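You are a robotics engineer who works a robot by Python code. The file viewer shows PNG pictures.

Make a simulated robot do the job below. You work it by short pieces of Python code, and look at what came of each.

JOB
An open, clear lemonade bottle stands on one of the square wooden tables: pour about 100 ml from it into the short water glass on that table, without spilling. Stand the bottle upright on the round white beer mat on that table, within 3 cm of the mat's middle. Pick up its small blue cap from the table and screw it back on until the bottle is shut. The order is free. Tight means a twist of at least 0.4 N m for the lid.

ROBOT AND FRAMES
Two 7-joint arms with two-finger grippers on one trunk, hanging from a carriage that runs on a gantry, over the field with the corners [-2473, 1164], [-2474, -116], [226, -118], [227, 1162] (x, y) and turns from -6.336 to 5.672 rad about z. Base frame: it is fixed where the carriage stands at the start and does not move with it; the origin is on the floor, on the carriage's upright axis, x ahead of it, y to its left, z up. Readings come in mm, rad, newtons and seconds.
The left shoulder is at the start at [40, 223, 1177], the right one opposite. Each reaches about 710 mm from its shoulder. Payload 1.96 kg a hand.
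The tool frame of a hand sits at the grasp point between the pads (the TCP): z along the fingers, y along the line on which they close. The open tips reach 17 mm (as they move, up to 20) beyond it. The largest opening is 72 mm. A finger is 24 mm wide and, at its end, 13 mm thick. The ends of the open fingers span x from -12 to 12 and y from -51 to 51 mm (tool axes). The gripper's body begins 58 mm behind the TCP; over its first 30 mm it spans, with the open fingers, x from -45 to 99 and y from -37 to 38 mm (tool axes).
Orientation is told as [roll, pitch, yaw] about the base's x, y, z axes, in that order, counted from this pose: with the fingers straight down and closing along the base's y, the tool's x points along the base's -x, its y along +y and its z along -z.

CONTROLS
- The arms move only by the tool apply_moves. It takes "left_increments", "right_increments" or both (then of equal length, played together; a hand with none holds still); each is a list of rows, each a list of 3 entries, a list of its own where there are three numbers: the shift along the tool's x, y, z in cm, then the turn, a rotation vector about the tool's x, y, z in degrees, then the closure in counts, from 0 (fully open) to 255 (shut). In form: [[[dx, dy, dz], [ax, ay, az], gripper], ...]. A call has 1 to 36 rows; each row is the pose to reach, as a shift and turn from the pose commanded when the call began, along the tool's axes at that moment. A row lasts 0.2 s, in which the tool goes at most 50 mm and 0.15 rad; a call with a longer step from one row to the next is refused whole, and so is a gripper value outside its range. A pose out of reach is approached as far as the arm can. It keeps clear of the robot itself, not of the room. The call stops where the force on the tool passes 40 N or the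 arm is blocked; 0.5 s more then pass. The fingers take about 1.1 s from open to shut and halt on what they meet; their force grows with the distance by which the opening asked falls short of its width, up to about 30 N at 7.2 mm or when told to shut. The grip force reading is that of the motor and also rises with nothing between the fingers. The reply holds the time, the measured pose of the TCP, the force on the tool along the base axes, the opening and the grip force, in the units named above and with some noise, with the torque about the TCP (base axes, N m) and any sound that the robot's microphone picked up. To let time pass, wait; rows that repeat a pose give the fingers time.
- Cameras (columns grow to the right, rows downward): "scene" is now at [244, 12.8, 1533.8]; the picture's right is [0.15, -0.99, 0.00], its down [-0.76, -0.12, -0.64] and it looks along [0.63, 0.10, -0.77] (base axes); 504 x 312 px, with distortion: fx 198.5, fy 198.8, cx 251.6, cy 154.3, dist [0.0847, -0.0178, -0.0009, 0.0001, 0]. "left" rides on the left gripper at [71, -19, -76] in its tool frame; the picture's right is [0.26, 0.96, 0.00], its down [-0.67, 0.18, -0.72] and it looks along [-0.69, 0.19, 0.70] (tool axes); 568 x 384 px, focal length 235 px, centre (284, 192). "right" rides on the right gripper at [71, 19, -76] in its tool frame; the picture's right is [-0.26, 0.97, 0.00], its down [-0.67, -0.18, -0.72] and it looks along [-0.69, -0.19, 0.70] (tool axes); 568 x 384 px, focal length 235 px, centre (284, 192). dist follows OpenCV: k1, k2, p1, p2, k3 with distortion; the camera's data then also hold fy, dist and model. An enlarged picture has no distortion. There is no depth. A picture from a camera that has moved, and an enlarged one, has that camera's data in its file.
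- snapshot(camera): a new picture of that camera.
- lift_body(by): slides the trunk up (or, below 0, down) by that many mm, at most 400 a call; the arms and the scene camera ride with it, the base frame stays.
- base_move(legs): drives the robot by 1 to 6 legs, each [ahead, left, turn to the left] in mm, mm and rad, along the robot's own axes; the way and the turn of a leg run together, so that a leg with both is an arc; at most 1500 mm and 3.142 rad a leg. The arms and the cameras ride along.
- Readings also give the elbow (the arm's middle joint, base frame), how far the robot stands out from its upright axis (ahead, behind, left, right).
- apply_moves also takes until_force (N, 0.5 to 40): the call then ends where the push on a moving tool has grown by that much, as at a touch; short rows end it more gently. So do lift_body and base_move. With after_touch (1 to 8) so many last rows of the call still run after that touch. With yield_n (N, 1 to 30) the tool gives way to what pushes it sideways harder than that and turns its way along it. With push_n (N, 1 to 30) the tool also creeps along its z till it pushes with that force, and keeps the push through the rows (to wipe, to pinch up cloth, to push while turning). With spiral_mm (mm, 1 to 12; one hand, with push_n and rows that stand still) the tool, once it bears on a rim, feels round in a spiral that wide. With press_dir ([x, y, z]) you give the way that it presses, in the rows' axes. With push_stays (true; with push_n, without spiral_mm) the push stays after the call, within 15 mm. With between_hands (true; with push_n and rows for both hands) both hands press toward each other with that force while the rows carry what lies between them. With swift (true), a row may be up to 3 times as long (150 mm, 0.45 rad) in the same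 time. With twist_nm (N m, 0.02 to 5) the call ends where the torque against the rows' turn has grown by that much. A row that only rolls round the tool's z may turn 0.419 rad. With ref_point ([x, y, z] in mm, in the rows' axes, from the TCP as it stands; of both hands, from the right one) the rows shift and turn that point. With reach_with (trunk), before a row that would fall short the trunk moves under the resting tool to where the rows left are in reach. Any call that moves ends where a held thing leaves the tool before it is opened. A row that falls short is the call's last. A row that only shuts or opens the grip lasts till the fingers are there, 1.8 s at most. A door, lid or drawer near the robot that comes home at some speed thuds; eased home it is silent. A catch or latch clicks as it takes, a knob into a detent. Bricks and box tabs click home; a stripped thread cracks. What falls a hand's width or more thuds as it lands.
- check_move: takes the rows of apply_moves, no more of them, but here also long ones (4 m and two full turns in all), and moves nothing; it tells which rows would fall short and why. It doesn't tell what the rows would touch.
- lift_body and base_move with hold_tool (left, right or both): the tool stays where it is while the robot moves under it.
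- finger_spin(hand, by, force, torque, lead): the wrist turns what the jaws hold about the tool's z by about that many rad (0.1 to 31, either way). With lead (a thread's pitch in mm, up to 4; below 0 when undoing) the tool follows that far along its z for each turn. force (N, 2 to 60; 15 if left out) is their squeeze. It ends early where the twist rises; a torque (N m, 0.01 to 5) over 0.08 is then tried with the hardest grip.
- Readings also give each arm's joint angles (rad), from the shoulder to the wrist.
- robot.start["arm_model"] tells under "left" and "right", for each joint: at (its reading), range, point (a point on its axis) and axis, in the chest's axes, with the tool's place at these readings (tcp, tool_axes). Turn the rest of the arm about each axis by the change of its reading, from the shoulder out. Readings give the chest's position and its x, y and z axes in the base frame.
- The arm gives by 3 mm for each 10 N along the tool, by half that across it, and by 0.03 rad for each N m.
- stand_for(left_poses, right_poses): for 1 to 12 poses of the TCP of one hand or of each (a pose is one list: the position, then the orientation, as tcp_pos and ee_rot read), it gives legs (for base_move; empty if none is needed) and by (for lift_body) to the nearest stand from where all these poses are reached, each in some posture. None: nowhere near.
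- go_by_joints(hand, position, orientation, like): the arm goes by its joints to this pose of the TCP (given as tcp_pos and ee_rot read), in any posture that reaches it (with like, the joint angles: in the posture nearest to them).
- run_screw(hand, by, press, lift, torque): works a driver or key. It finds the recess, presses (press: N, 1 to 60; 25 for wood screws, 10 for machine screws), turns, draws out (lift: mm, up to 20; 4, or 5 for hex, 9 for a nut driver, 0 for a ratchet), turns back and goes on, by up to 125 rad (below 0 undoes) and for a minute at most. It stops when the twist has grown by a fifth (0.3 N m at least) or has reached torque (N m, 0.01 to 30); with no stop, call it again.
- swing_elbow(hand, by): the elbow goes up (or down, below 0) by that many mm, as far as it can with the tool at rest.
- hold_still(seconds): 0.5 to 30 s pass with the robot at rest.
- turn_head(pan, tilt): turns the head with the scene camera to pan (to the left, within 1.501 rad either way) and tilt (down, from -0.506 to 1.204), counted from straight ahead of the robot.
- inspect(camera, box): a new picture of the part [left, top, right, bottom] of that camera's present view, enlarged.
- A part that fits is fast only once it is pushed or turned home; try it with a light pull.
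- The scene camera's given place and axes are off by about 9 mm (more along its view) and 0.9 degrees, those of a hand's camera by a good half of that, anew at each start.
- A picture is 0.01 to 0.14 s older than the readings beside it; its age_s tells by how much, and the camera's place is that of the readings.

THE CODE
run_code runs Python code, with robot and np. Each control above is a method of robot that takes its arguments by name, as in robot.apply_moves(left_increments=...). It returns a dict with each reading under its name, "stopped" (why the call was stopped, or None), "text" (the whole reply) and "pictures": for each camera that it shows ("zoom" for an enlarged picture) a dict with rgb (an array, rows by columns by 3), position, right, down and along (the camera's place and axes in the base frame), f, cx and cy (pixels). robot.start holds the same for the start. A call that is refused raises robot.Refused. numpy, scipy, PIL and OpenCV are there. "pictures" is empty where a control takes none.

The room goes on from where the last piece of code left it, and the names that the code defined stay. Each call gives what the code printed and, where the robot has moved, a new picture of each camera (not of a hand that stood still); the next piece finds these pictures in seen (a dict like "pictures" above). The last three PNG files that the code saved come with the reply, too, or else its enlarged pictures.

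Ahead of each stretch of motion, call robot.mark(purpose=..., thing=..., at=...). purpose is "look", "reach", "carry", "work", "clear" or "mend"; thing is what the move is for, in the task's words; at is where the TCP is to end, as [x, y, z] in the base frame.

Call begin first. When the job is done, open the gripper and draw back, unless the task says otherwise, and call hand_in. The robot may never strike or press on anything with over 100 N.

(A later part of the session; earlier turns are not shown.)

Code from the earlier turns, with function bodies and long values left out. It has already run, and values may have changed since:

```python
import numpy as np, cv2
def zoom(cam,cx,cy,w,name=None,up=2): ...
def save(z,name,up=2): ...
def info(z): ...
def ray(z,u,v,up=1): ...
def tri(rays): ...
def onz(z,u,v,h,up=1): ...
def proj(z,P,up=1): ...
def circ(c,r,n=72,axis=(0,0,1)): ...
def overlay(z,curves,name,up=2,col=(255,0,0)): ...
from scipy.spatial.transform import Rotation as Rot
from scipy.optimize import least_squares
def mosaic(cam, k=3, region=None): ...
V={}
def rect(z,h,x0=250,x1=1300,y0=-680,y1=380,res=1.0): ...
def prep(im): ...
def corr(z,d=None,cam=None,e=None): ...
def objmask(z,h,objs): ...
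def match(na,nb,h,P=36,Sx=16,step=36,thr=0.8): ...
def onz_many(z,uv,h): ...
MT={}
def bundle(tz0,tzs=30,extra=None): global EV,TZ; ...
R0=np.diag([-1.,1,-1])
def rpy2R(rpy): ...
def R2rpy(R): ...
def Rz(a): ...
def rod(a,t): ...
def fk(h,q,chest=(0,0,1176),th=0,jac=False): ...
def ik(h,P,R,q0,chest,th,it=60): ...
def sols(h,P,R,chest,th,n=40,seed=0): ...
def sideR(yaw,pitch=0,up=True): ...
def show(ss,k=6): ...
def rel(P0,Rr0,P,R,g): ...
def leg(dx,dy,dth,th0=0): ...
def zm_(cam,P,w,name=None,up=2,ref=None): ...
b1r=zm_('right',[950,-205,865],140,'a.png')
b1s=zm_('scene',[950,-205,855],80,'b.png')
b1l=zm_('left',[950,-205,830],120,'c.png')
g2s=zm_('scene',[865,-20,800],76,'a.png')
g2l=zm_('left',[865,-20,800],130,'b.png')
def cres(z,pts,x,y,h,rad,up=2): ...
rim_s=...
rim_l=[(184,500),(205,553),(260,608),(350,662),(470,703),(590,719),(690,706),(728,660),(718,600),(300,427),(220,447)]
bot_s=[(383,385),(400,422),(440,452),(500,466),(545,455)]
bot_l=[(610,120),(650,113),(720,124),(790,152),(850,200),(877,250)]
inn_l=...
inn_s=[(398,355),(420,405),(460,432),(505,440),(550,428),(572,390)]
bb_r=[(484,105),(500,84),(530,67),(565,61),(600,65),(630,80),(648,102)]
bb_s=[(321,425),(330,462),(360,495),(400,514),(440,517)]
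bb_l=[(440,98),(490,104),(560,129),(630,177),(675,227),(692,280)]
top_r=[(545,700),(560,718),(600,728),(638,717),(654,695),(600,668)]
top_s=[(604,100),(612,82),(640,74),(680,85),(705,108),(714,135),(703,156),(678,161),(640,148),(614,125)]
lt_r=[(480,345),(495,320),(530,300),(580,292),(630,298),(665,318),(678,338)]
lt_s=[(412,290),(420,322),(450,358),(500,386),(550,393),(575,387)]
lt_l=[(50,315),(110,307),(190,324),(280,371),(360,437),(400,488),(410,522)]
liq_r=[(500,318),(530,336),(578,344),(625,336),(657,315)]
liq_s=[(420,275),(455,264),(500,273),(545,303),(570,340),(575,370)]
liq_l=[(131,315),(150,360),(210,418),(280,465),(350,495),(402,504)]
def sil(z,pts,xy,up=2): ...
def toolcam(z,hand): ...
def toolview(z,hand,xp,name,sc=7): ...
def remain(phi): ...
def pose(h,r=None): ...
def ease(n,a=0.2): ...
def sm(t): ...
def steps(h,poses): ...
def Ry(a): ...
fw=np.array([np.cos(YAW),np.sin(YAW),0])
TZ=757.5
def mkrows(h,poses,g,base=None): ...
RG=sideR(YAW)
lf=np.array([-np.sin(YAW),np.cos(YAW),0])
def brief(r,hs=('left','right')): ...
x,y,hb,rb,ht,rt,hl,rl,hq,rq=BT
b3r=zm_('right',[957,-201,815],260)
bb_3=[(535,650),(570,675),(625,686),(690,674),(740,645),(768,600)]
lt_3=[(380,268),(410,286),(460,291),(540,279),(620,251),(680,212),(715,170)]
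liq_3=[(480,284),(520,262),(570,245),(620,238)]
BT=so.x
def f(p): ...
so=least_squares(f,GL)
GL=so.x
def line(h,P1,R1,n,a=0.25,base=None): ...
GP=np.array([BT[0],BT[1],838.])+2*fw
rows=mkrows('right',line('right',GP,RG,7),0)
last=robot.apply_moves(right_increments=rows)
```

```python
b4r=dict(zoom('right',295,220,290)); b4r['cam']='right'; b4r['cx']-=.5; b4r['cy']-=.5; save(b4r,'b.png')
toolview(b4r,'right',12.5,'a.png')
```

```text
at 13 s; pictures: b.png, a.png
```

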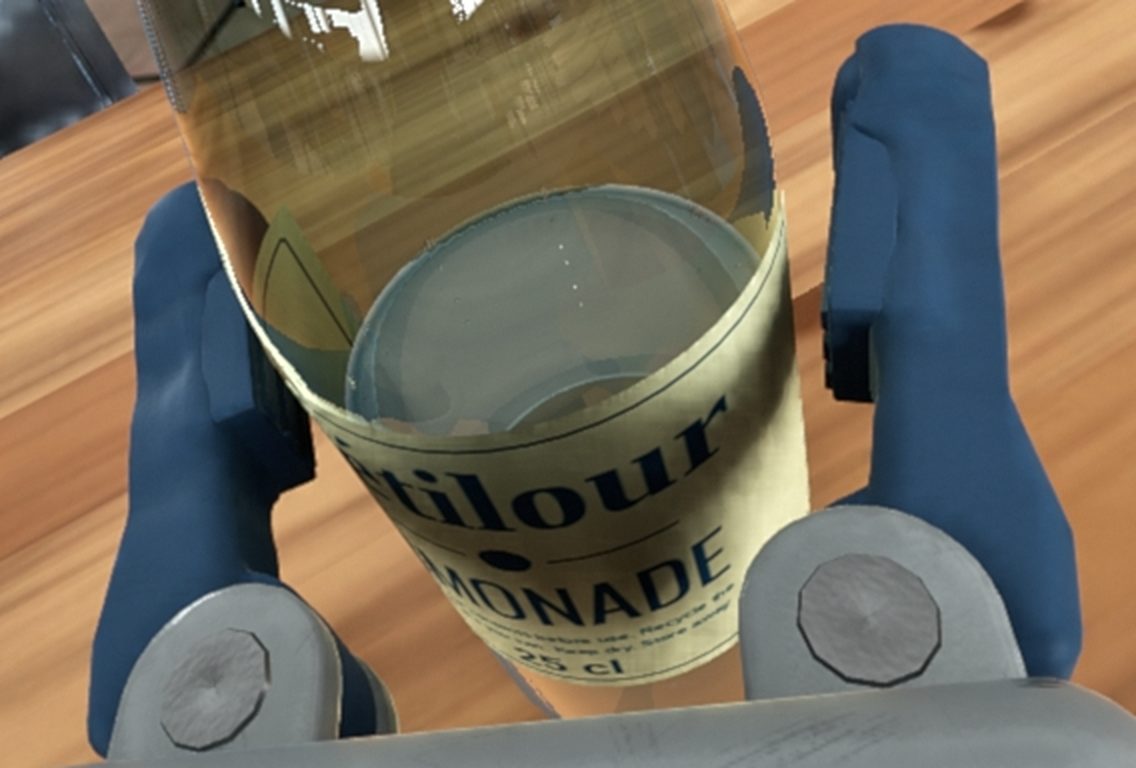

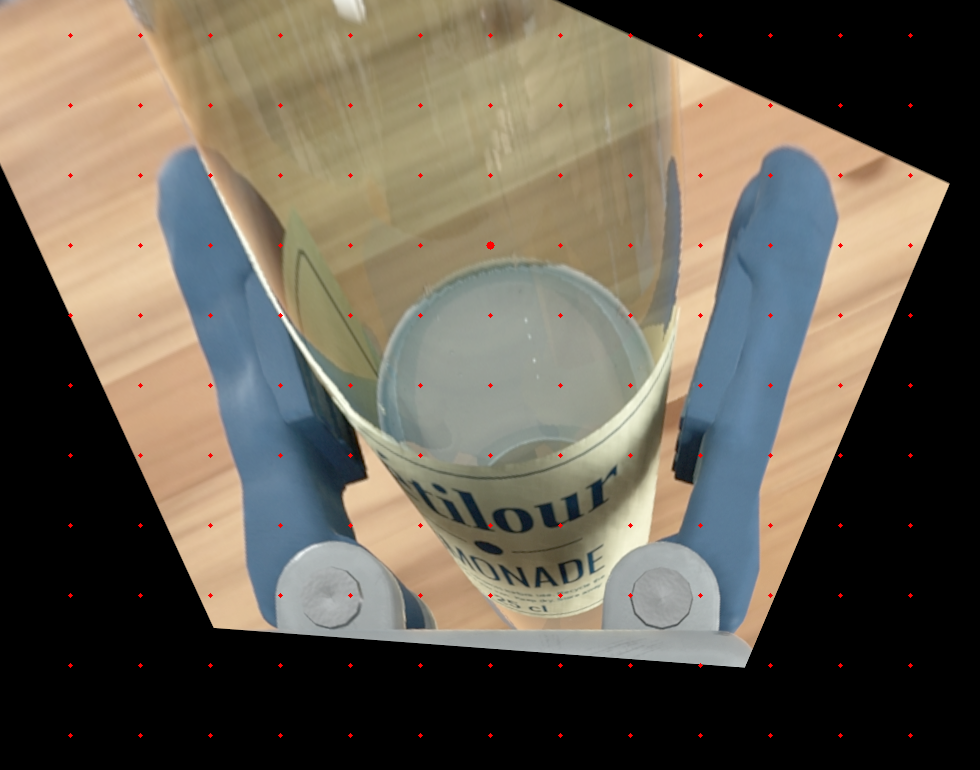

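```python
rows=[[[0,dy,0],[0,0,0],g] for dy,g in [(-0.15,10),(-0.25,28),(-0.25,46),(-0.25,62),(-0.25,80),(-0.25,110)]]
last=robot.apply_moves(right_increments=rows); brief(last,['right']); print(pose('right')[1].round(4).tolist())
def hz(cam,cx,cy,w,name=None):
    z=dict(zoom(cam,cx,cy,w,name)); z['cam']=cam; z['cx']-=.5; z['cy']-=.5; return z
b5r=hz('right',295,220,290); toolview(b5r,'right',12.5,'a.png')
b5s=zm_('scene',[950,-205,870],100)
x,y,hb,rb,ht,rt,hl,rl,hq,rq=BT
overlay(corr(b5s),[circ([x,y,h],rr,50) for h,rr in [(hb,rb),(ht,13.3),(hl,rl)]],'b.png')
```

```text
t 14.9 stopped None
right ('tcp_pos', [961.6, -201.9, 840.1]) ('ee_rot', [2.553, 1.561, -0.366]) ('ft_force', [-0.6, -3.1, 3.0]) ('wrist_torque', [0.0, 0.03, 0.03]) ('gripper_width', 60.1) ('grip_force', 28.8) ('joint angles', [1.676, 0.323, 0.281, 0.923, -0.281, 0.738, 2.627]) ('elbow', [587.5, -312.3, 1002.6])
{"right joints allow a turn about the tool's z of": [2.269, -6.283], 'trunk travel left (down, up)': [-325.0, 515.0], 'robot x, y, heading': [220.9, -115.0, 0.299], 'chest position': [222.4, -115.0, 1002.9]}
[[-0.0091, 0.2207, 0.9753], [0.0035, -0.9753, 0.2208], [1.0, 0.0054, 0.0081]]
at 15 s; pictures: scene, right, a.png, b.png
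```

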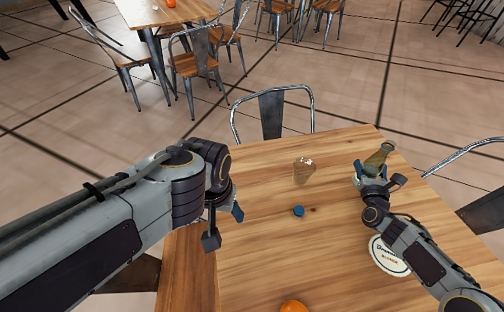

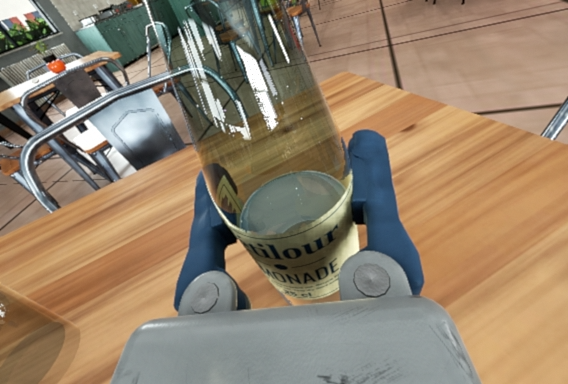

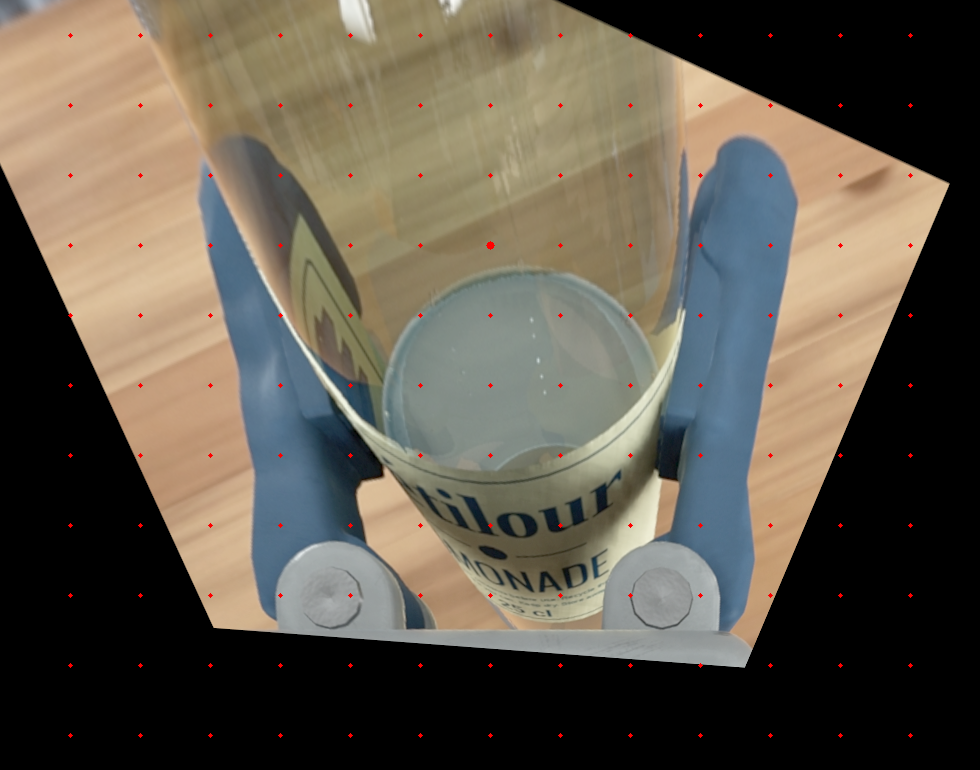

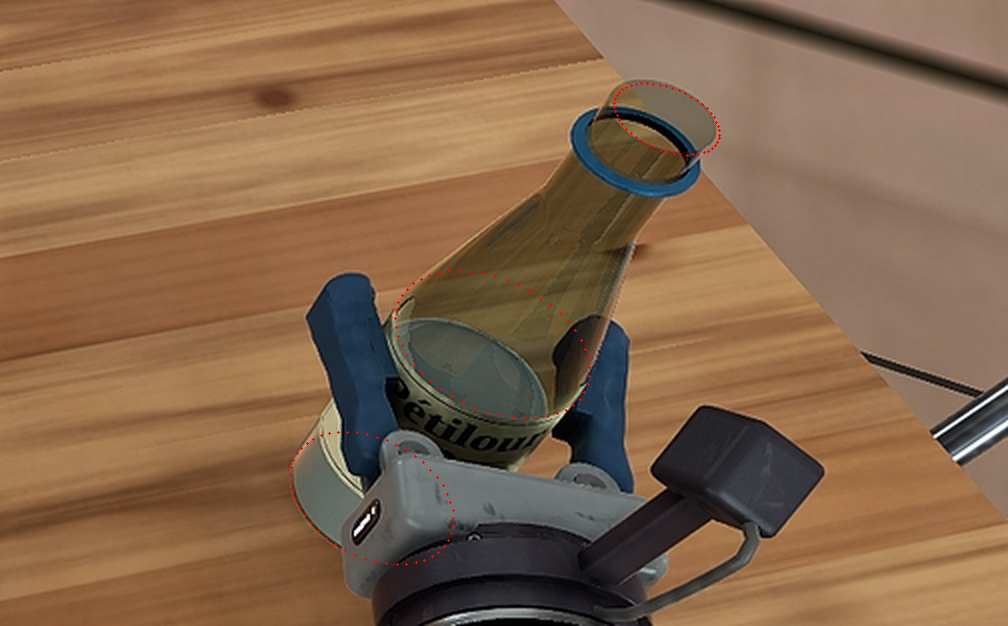

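```python
GRIP=120
LIP=np.array([115,-13,-3.5]); Gc=np.array([GL[0],GL[1],GL[2]])
def pourpose(deg,ins=12):
    R=rod(fw,-np.radians(deg))@RG
    P=Gc-ins*lf+[0,0,17]-R@LIP
    P[2]=np.logaddexp(P[2]/3,860/3)*3 
    return P,R
P0,Rr0=pose('right'); Pe,Re=pourpose(66); print(Pe)
poses=[]; n=20
for k in range(1,n+1):
    t=k/n
    P=P0+(Pe-P0)*sm((t-0.12)/0.7); P[2]=P0[2]+(Pe[2]+8-P0[2])*sm(t/0.28)-8*sm((t-0.5)/0.5)
    poses.append((P,rod(fw,-np.radians(66*sm((t-0.2)/0.8)))@RG))
print(steps('right',poses))
rows=mkrows('right',poses,GRIP)
c=robot.check_move(right_increments=mkrows('right',poses+[pourpose(a) for a in (75,85,95)],GRIP))['text']; print(c)
assert 'every row' in c
robot.mark(purpose='carry',thing='lemonade bottle',at=[float(a) for a in Pe])
last=robot.apply_moves(right_increments=rows); brief(last,['right'])
def tilt(): 
    P,R=pose('right'); print('tilt',np.degrees(np.arccos(R[2,0])).round(2),'lip',P+R@LIP)
tilt()
def lookpour():
    P,R=pose('right'); m=[circ(P+R@[115,0,-3.5],13.3,24,R[:,0])]
    a=zm_('left',[873,-25,825],170); overlay(corr(a),m,'a.png')
    b=zm_('scene',[880,-70,840],110); overlay(corr(b),m,'b.png'); return a,b
pa,pb=lookpour()
```

```text
[ 903.07 -133.87  860.  ]
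(np.float64(9.597045892219748), 0.10742978784492457)
every row is in reach
t 19.3 stopped None
right ('tcp_pos', [903.6, -132.5, 858.9]) ('ee_rot', [1.567, 0.424, -1.354]) ('ft_force', [0.8, -0.2, -3.3]) ('wrist_torque', [0.05, 0.0, -0.02]) ('gripper_width', 60.1) ('grip_force', 28.6) ('joint angles', [1.92, 0.019, 0.14, 1.311, 0.19, 0.96, 2.014]) ('elbow', [569.1, -244.7, 1066.8])
{"right joints allow a turn about the tool's z of": [3.665, -5.76], 'trunk travel left (down, up)': [-325.0, 515.0], 'robot x, y, heading': [220.9, -115.0, 0.299], 'chest position': [221.9, -114.6, 1002.9]}
tilt 65.71 lip [876.44 -25.68 894.38]
at 19 s; pictures: scene, right, a.png, b.png
```

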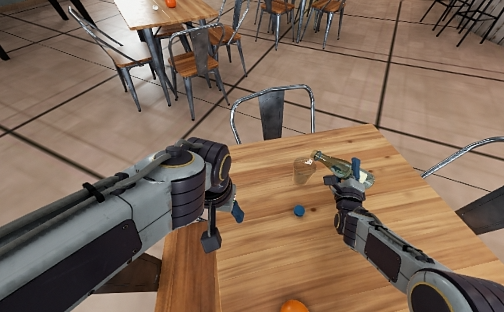

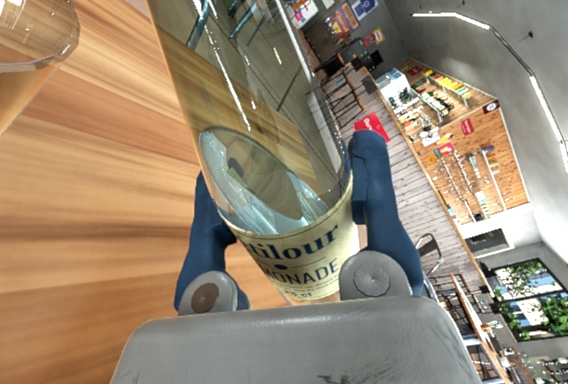

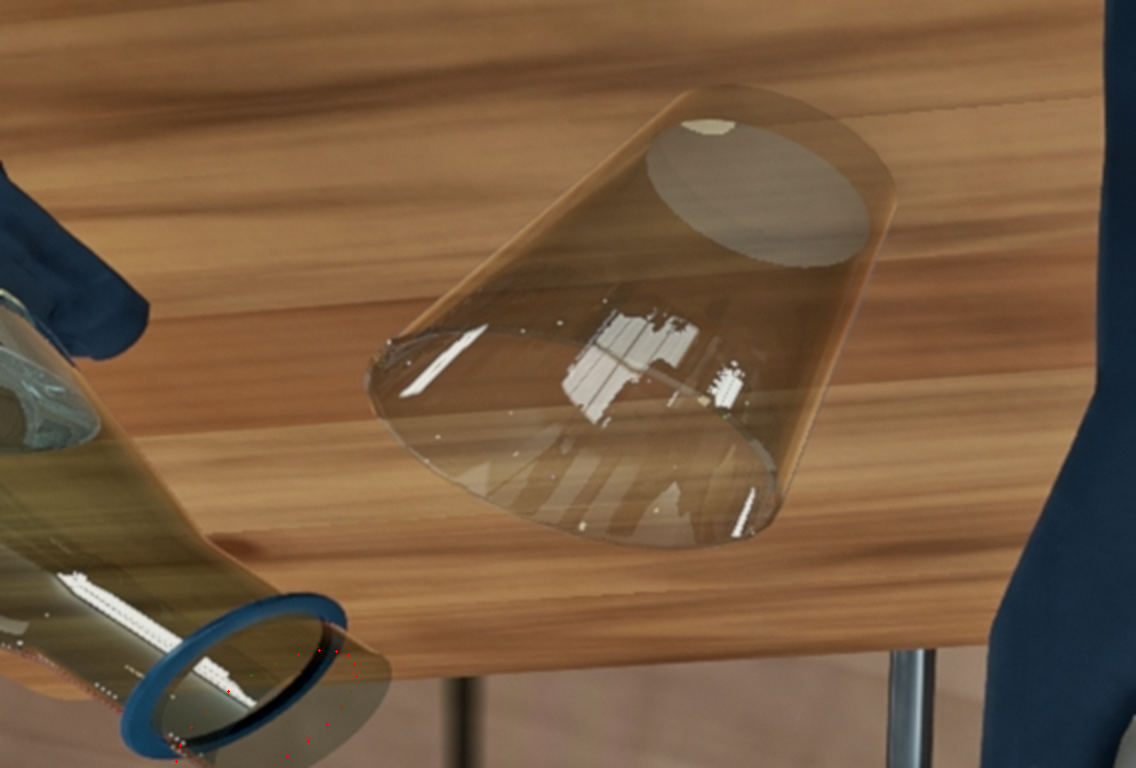

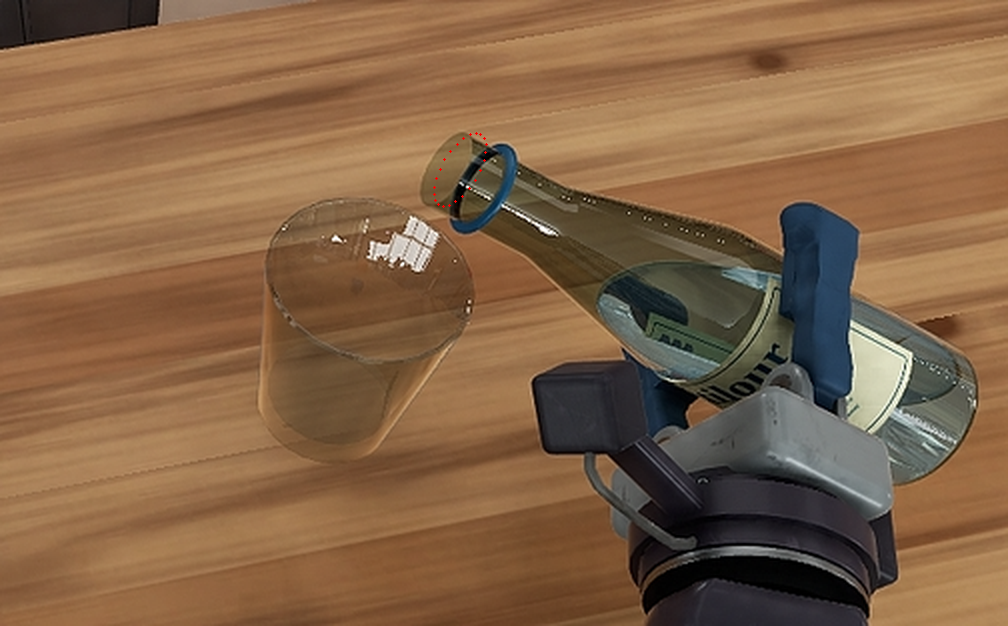

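```python
P,R=pose('right')
ring,e1=tri([ray(corr(pb),483,188,2),ray(corr(pa),234,675,2)]); mo,e2=tri([ray(corr(pb),449,171,2),ray(corr(pa),297,718,2)])
print(R.T@(ring-P),e1,R.T@(mo-P),e2)
MO=R.T@(mo-P); assert np.linalg.norm(MO-[115,0,-3.5])<7
LIP=MO+[0,-13.3,0]
def lookpour():
    P,R=pose('right'); m=[circ(P+R@MO,13.3,24,R[:,0])]
    a=zm_('left',[873,-20,815],160,'a.png')
    b=zm_('scene',[880,-70,830],110); overlay(corr(b),m,'b.png'); return a,b
robot.mark(purpose='work',thing='pour from the lemonade bottle into the water glass',at=[float(a) for a in pourpose(91)[0]])
d0=pose('right')[0]-pourpose(66)[0]
poses=[(pourpose(66+16*t)[0]+d0*(1-t),pourpose(66+16*t)[1]) for t in ease(10,0.3)]
last=robot.apply_moves(right_increments=mkrows('right',poses,GRIP)); brief(last,['right']); tilt()
pa,pb=lookpour()
```

```text
[104.01  -2.06  -3.77] [0.2, 0.2] [118.02  -1.91  -4.17] [0.5, 0.5]
t 21.6 stopped None
right ('tcp_pos', [905.0, -141.9, 862.0]) ('ee_rot', [1.566, 0.137, -1.351]) ('ft_force', [0.3, -1.5, -2.8]) ('wrist_torque', [0.02, -0.01, 0.0]) ('gripper_width', 60.1) ('grip_force', 28.1) ('joint angles', [1.932, -0.068, 0.005, 1.323, 0.244, 0.941, 1.93]) ('elbow', [561.9, -226.3, 1069.2])
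{"right joints allow a turn about the tool's z of": [3.84, -5.585], 'trunk travel left (down, up)': [-325.0, 515.0], 'robot x, y, heading': [220.9, -115.0, 0.299], 'chest position': [222.0, -114.6, 1002.5]}
tilt 82.15 lip [874.92 -26.7  863.07]
at 22 s; pictures: scene, right, a.png, b.png
```

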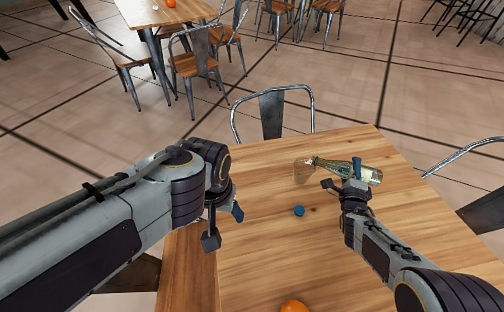

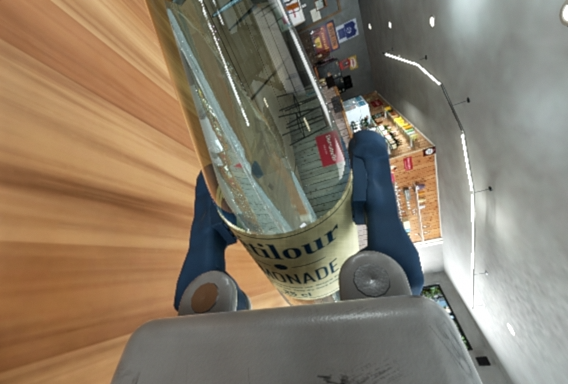

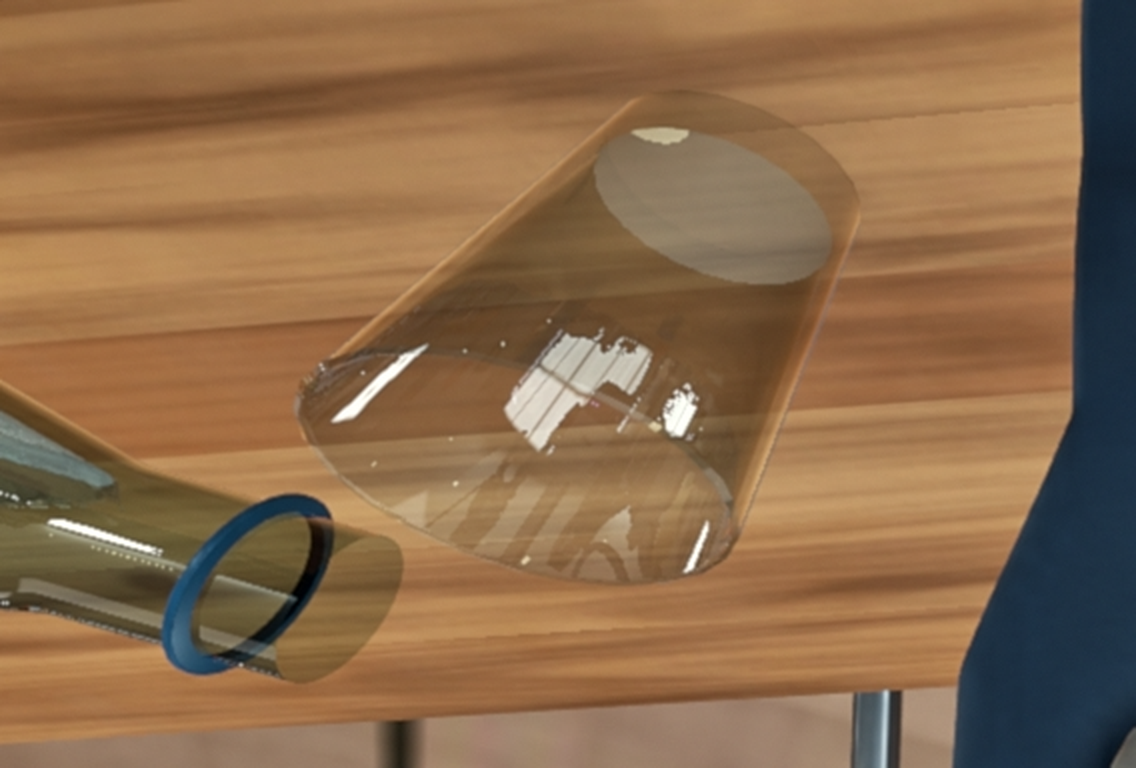

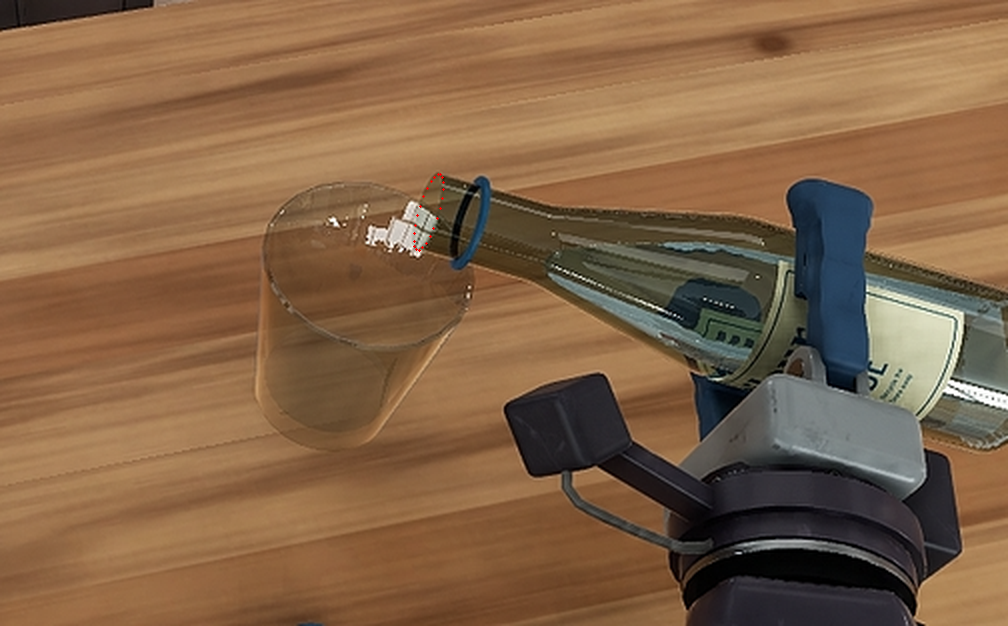

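```python
ANG=82
def tiltto(a,n,hold=0):
    global ANG,last
    poses=[pourpose(ANG+(a-ANG)*t) for t in ease(n,0.2)]+[pourpose(a)]*hold
    last=robot.apply_moves(right_increments=mkrows('right',poses,GRIP,base=pourpose(ANG))); ANG=a
    brief(last,['right']); tilt()
def gr(h): return GL[7]+(GL[3]-1.6-GL[7])*(h-GL[6])/(GL[2]-GL[6])
def gvol(h): r=gr(h); return np.pi/3*(h-GL[6])*(GL[7]**2+GL[7]*r+r*r)/1000
refL=robot.snapshot(camera='left')['pictures']['left']; refS=robot.snapshot(camera='scene')['pictures']['scene']
def lookpour():
    a=zm_('left',[873,-20,815],160,'a.png',ref=refL); b=zm_('scene',[880,-70,830],110,'b.png',ref=refS); return a,b
def level(obs):
    so=least_squares(lambda p:np.concatenate([cres(z,pt,GL[0],GL[1],p[0],gr(p[0])) for z,pt in obs]),[790.]); print('level',so.x,'ml',gvol(so.x[0]),'res',so.fun)
tiltto(87.5,12,5)
pa,pb=lookpour()
```

```text
t 25.6 stopped None
right ('tcp_pos', [905.0, -141.1, 871.0]) ('ee_rot', [1.571, 0.045, -1.352]) ('ft_force', [0.5, 0.6, -3.1]) ('wrist_torque', [0.02, -0.03, 0.03]) ('gripper_width', 60.1) ('grip_force', 28.5) ('joint angles', [1.955, -0.094, -0.017, 1.337, 0.267, 0.929, 1.885]) ('elbow', [558.7, -217.1, 1077.3])
{"right joints allow a turn about the tool's z of": [4.014, -5.411], 'trunk travel left (down, up)': [-325.0, 515.0], 'robot x, y, heading': [220.9, -115.0, 0.299], 'chest position': [222.0, -114.6, 1002.5]}
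tilt 87.42 lip [875.2  -26.24 861.12]
at 27 s; pictures: scene, right, a.png, b.png
```

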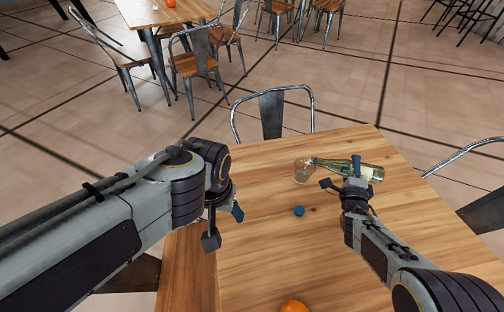

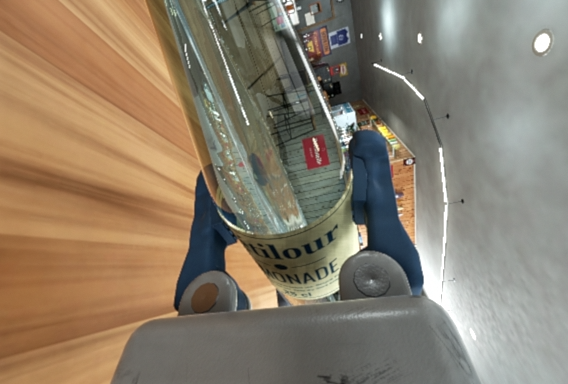

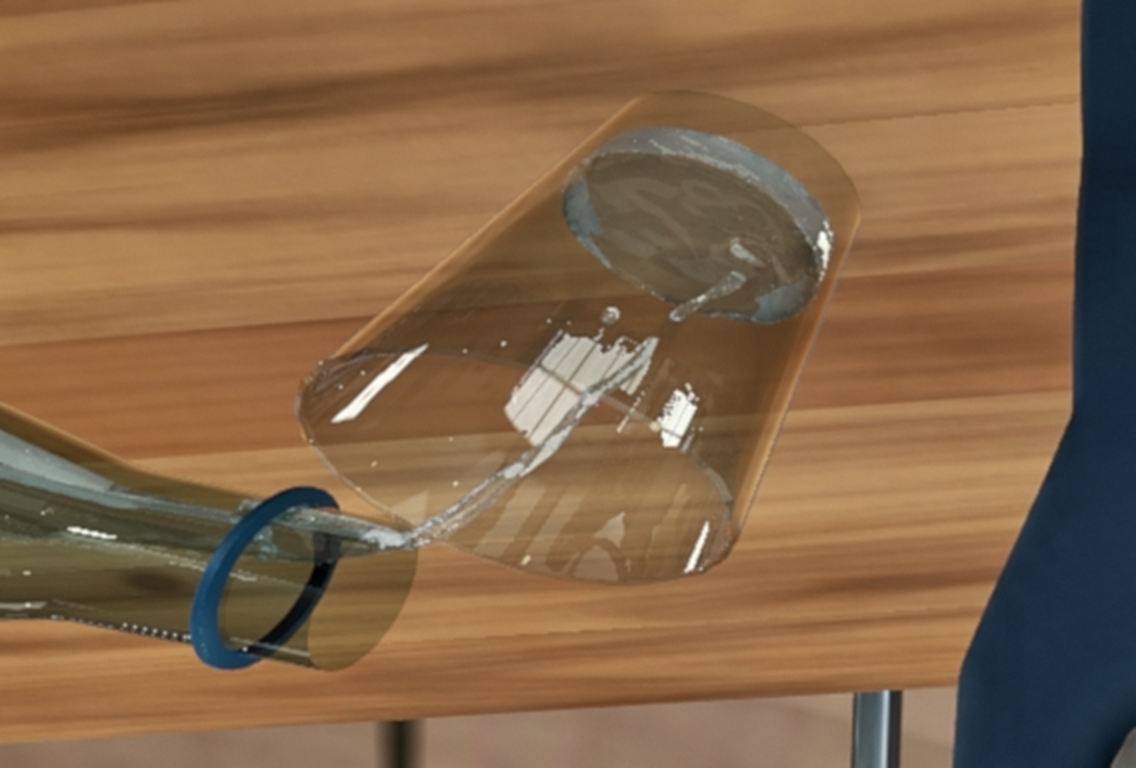

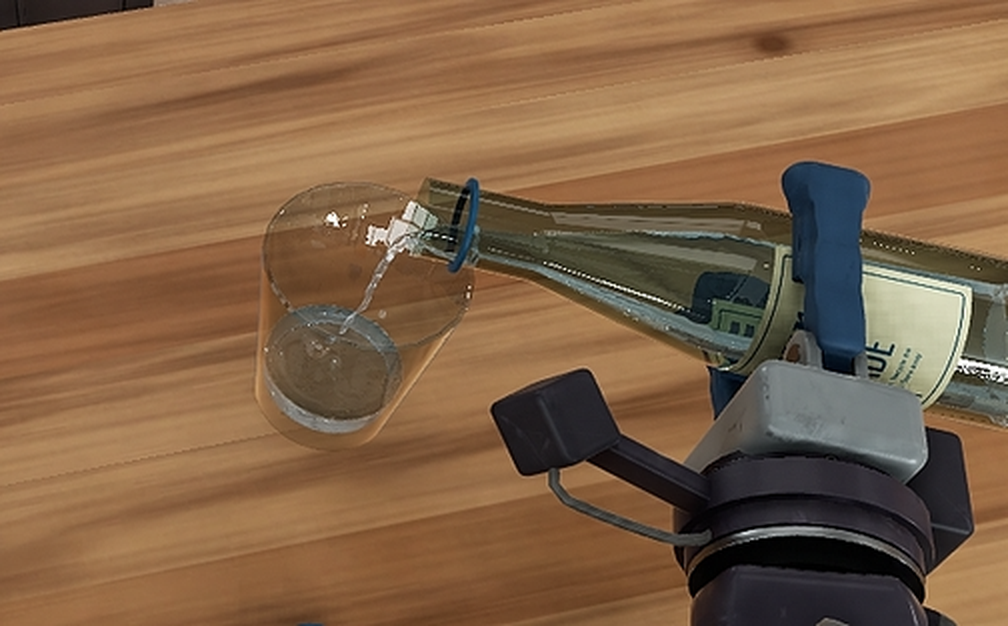

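```python
level([(pa,[(562,205),(585,250),(640,290),(700,315),(765,324),(810,303),(620,152),(720,172)])])
tiltto(90,10,10)
pa,pb=lookpour()
```

```text
level [778.12] ml 20.557990482602815 res [-1.08 -0.59 -0.59  0.39  1.62  0.71 -0.19  0.15]
t 33.8 stopped None
right ('tcp_pos', [904.5, -141.1, 873.3]) ('ee_rot', [1.574, 0.002, -1.35]) ('ft_force', [-0.3, -0.4, -2.0]) ('wrist_torque', [0.06, 0.01, -0.02]) ('gripper_width', 60.1) ('grip_force', 28.1) ('joint angles', [1.965, -0.106, -0.03, 1.344, 0.274, 0.923, 1.862]) ('elbow', [557.6, -218.2, 1076.6])
{"right joints allow a turn about the tool's z of": [4.014, -5.411], 'trunk travel left (down, up)': [-325.0, 515.0], 'robot x, y, heading': [220.9, -115.0, 0.299], 'chest position': [222.0, -114.6, 1002.5]}
tilt 89.89 lip [874.63 -26.82 858.31]
at 35 s; pictures: scene, right, a.png, b.png
```

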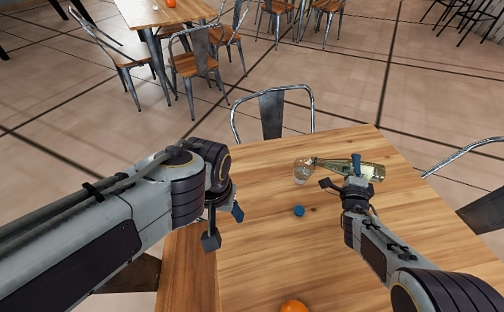

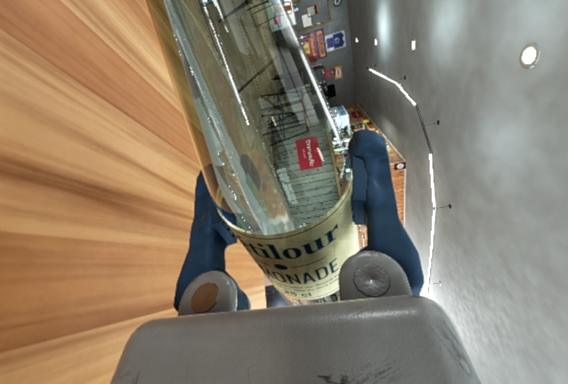

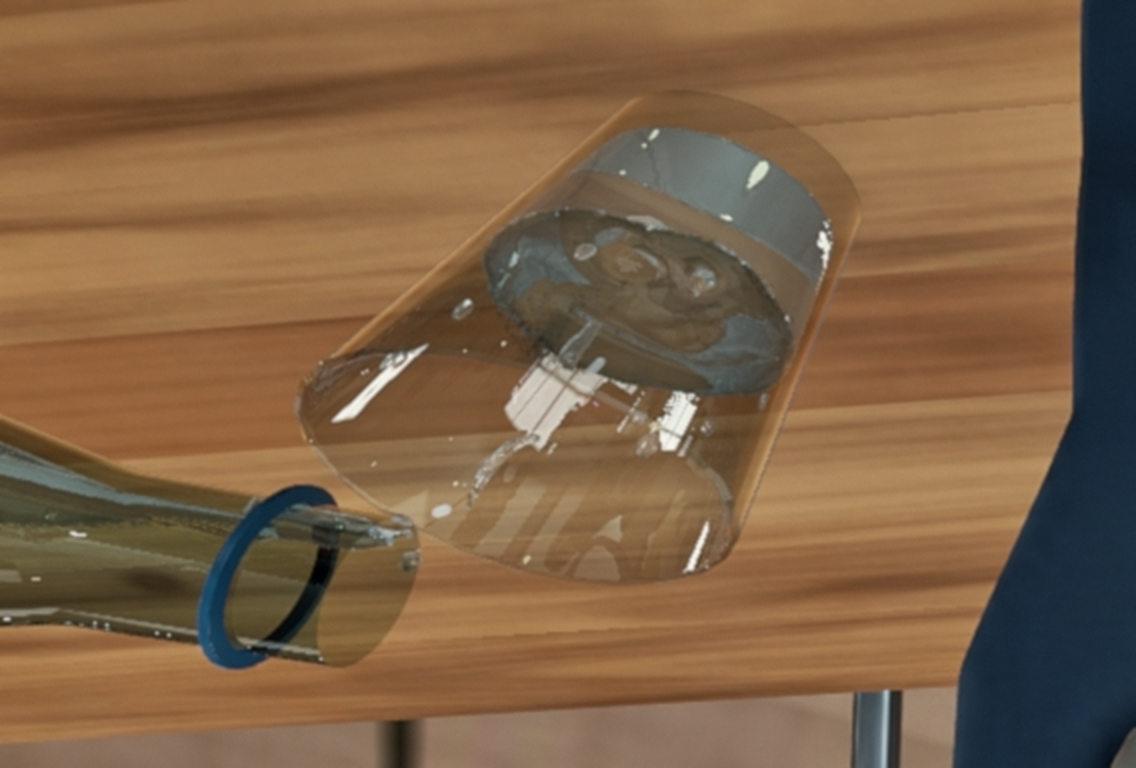

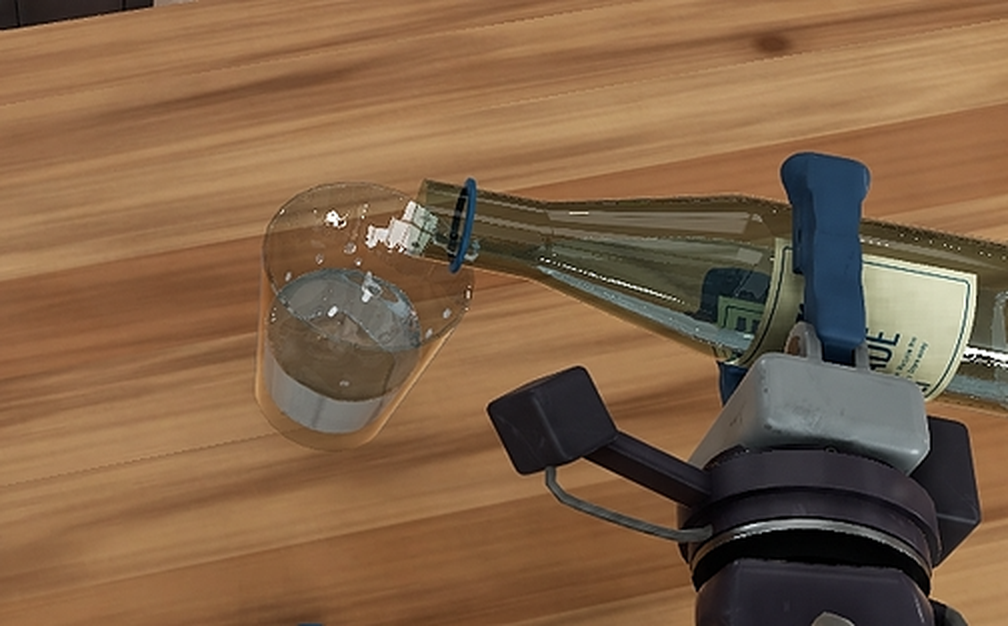

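```python
level([(pa,[(485,262),(500,305),(545,348),(660,388),(730,394),(780,372),(792,330),(750,270),(690,234),(570,208),(510,223)])])
print([(h,round(gvol(h))) for h in range(796,816,2)])
pa=zm_('left',[873,-20,815],160,ref=refL)
overlay(corr(pa),[circ([GL[0],GL[1],h],gr(h),60) for h in (810.2,)],'a.png')
```

```text
level [798.53] ml 67.93039620544852 res [-0.21  0.99  2.06 -0.82 -0.25 -0.44  0.43  1.45  1.15 -0.3  -0.88]
[(796, 61), (798, 67), (800, 72), (802, 77), (804, 83), (806, 88), (808, 94), (810, 99), (812, 105), (814, 111)]
at 38 s; pictures: a.png
```

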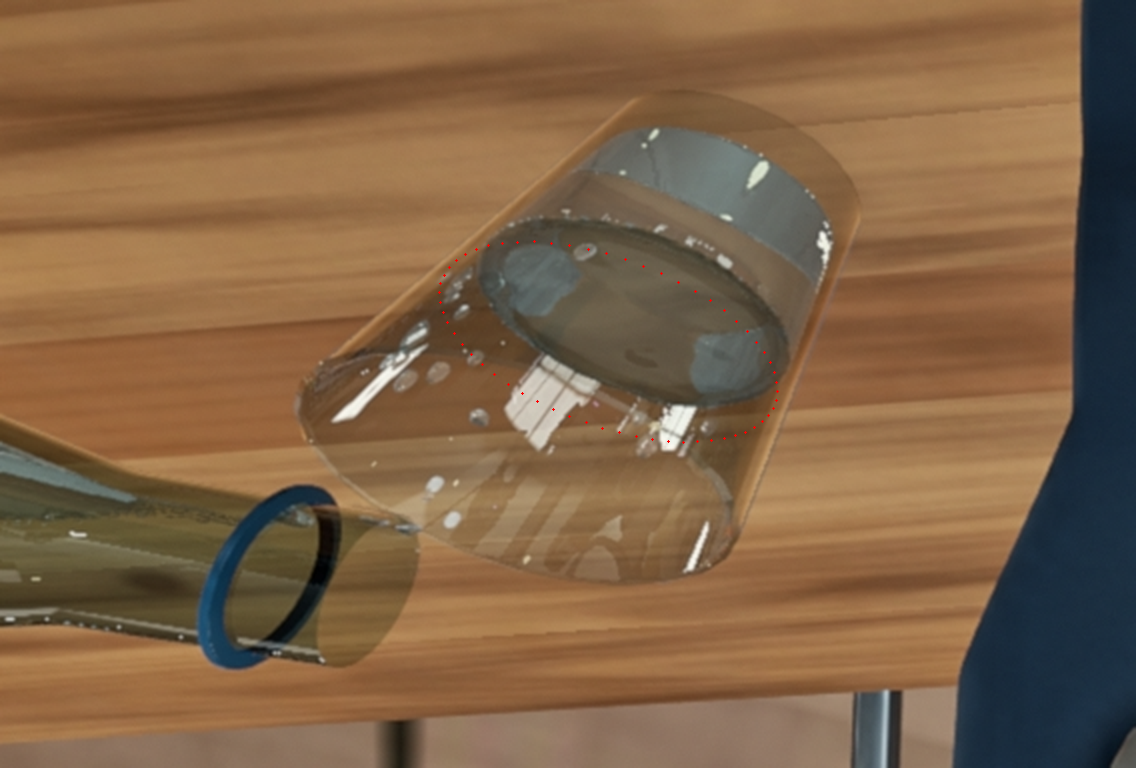

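```python
level([(pa,[(478,272),(495,315),(545,357),(610,388),(700,407),(765,393),(790,345),(750,285),(690,248),(570,218),(505,230)])])
tiltto(92,6,10)
pa,pb=lookpour()
```

```text
level [801.21] ml 74.97688355369914 res [-0.72  0.23  0.23  0.04  0.31 -0.12  0.46  0.9   0.29 -0.84 -1.16]
t 44.2 stopped None
right ('tcp_pos', [904.0, -142.2, 879.3]) ('ee_rot', [1.564, -0.036, -1.349]) ('ft_force', [-0.1, -0.1, -2.0]) ('wrist_torque', [0.0, -0.06, 0.01]) ('gripper_width', 60.1) ('grip_force', 28.2) ('joint angles', [1.986, -0.119, -0.042, 1.36, 0.274, 0.906, 1.843]) ('elbow', [553.4, -214.0, 1081.1])
{"right joints allow a turn about the tool's z of": [4.014, -5.411], 'trunk travel left (down, up)': [-325.0, 515.0], 'robot x, y, heading': [220.9, -115.0, 0.299], 'chest position': [222.0, -114.6, 1002.5]}
tilt 92.06 lip [874.01 -28.62 859.88]
at 45 s; pictures: scene, right, a.png, b.png
```

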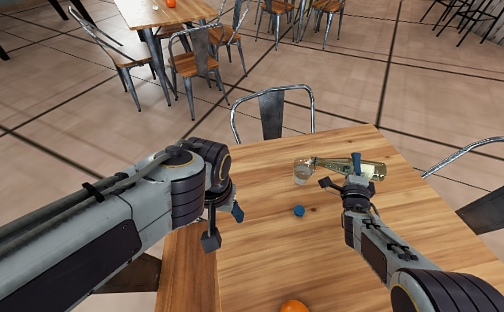

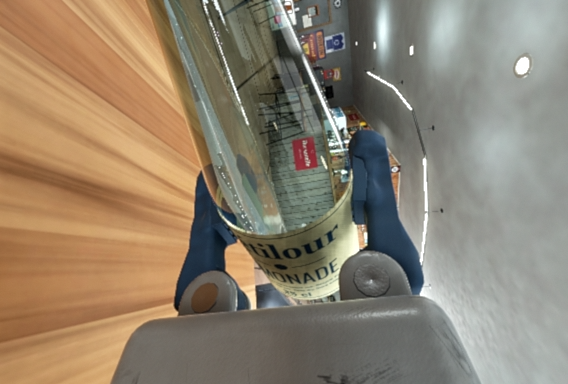

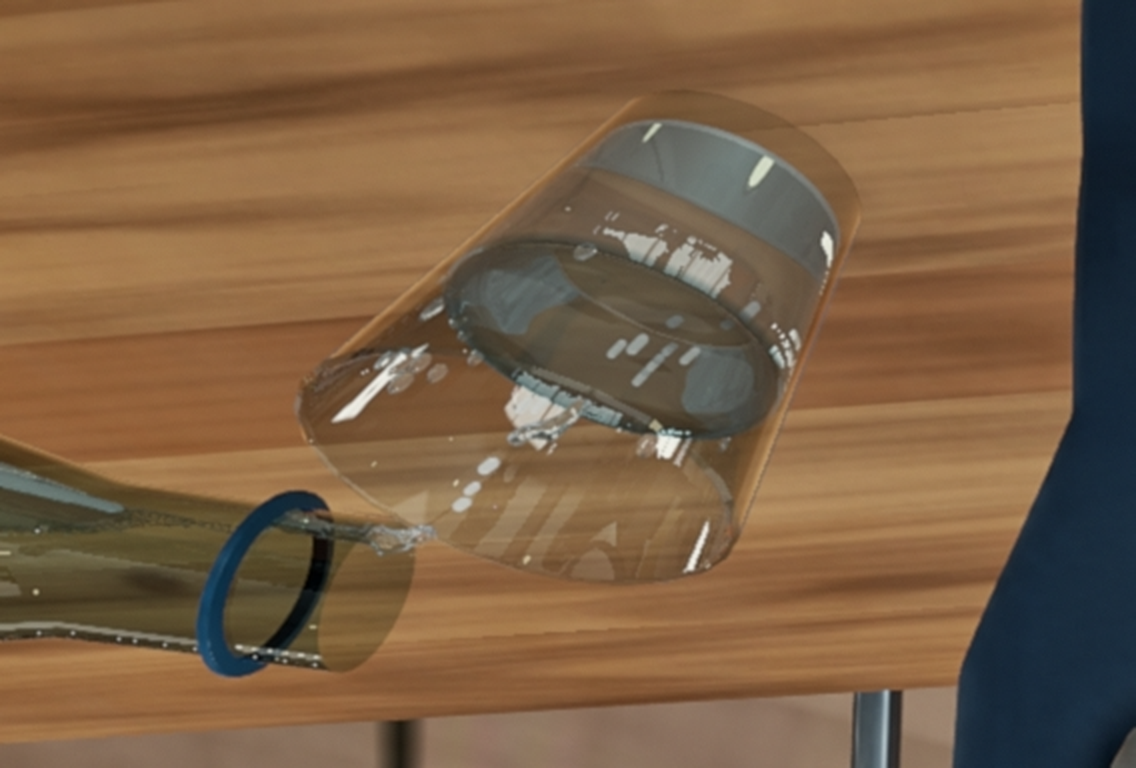

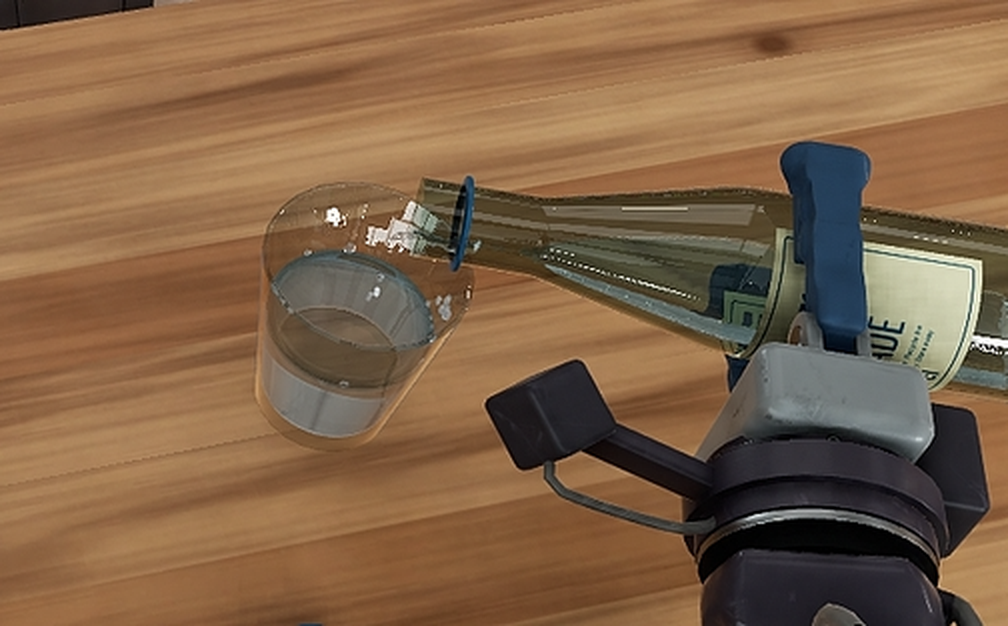

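```python
level([(pa,[(442,295),(460,340),(510,381),(620,428),(690,440),(750,427),(780,380),(740,320),(670,277),(540,240),(475,252)])])
PM=np.array([751,-299.,863])+4*fw
def carry(PM,n=24):
    P0,Rr0=pose('right'); out=[]
    for k in range(1,n+1):
        t=k/n; a=92*(1-sm(t/0.8))
        Pp=pourpose(max(a,78))[0]+(P0-pourpose(92)[0])*(1-sm(t/0.3))
        u=sm((t-0.3)/0.7); P=Pp+(PM-Pp)*u; P[2]+=10*np.sin(np.pi*t)**2
        out.append((P,rod(fw,-np.radians(a))@RG))
    return out
poses=carry(PM); print(steps('right',poses))
rows=mkrows('right',poses,GRIP)
PL=np.array([665,5,900.])
lp=[pose('left')]*10+line('left',PL,Rz(0.0)@R0,14); lrows=mkrows('left',lp,0)
print(robot.check_move(right_increments=rows,left_increments=lrows)['text'])
pa=zm_('left',[873,-20,815],160,ref=refL)
overlay(corr(pa),[circ([GL[0],GL[1],h],gr(h),60) for h in (810.2,)],'a.png')
```

```text
level [809.65] ml 98.48434492222366 res [-0.1   0.51 -0.18 -0.69  0.28 -0.1   0.58  0.27 -0.66 -0.1  -0.67]
(np.float64(19.372741062605712), 0.12531849733953623)
every row is in reach
at 49 s; pictures: scene, a.png
```

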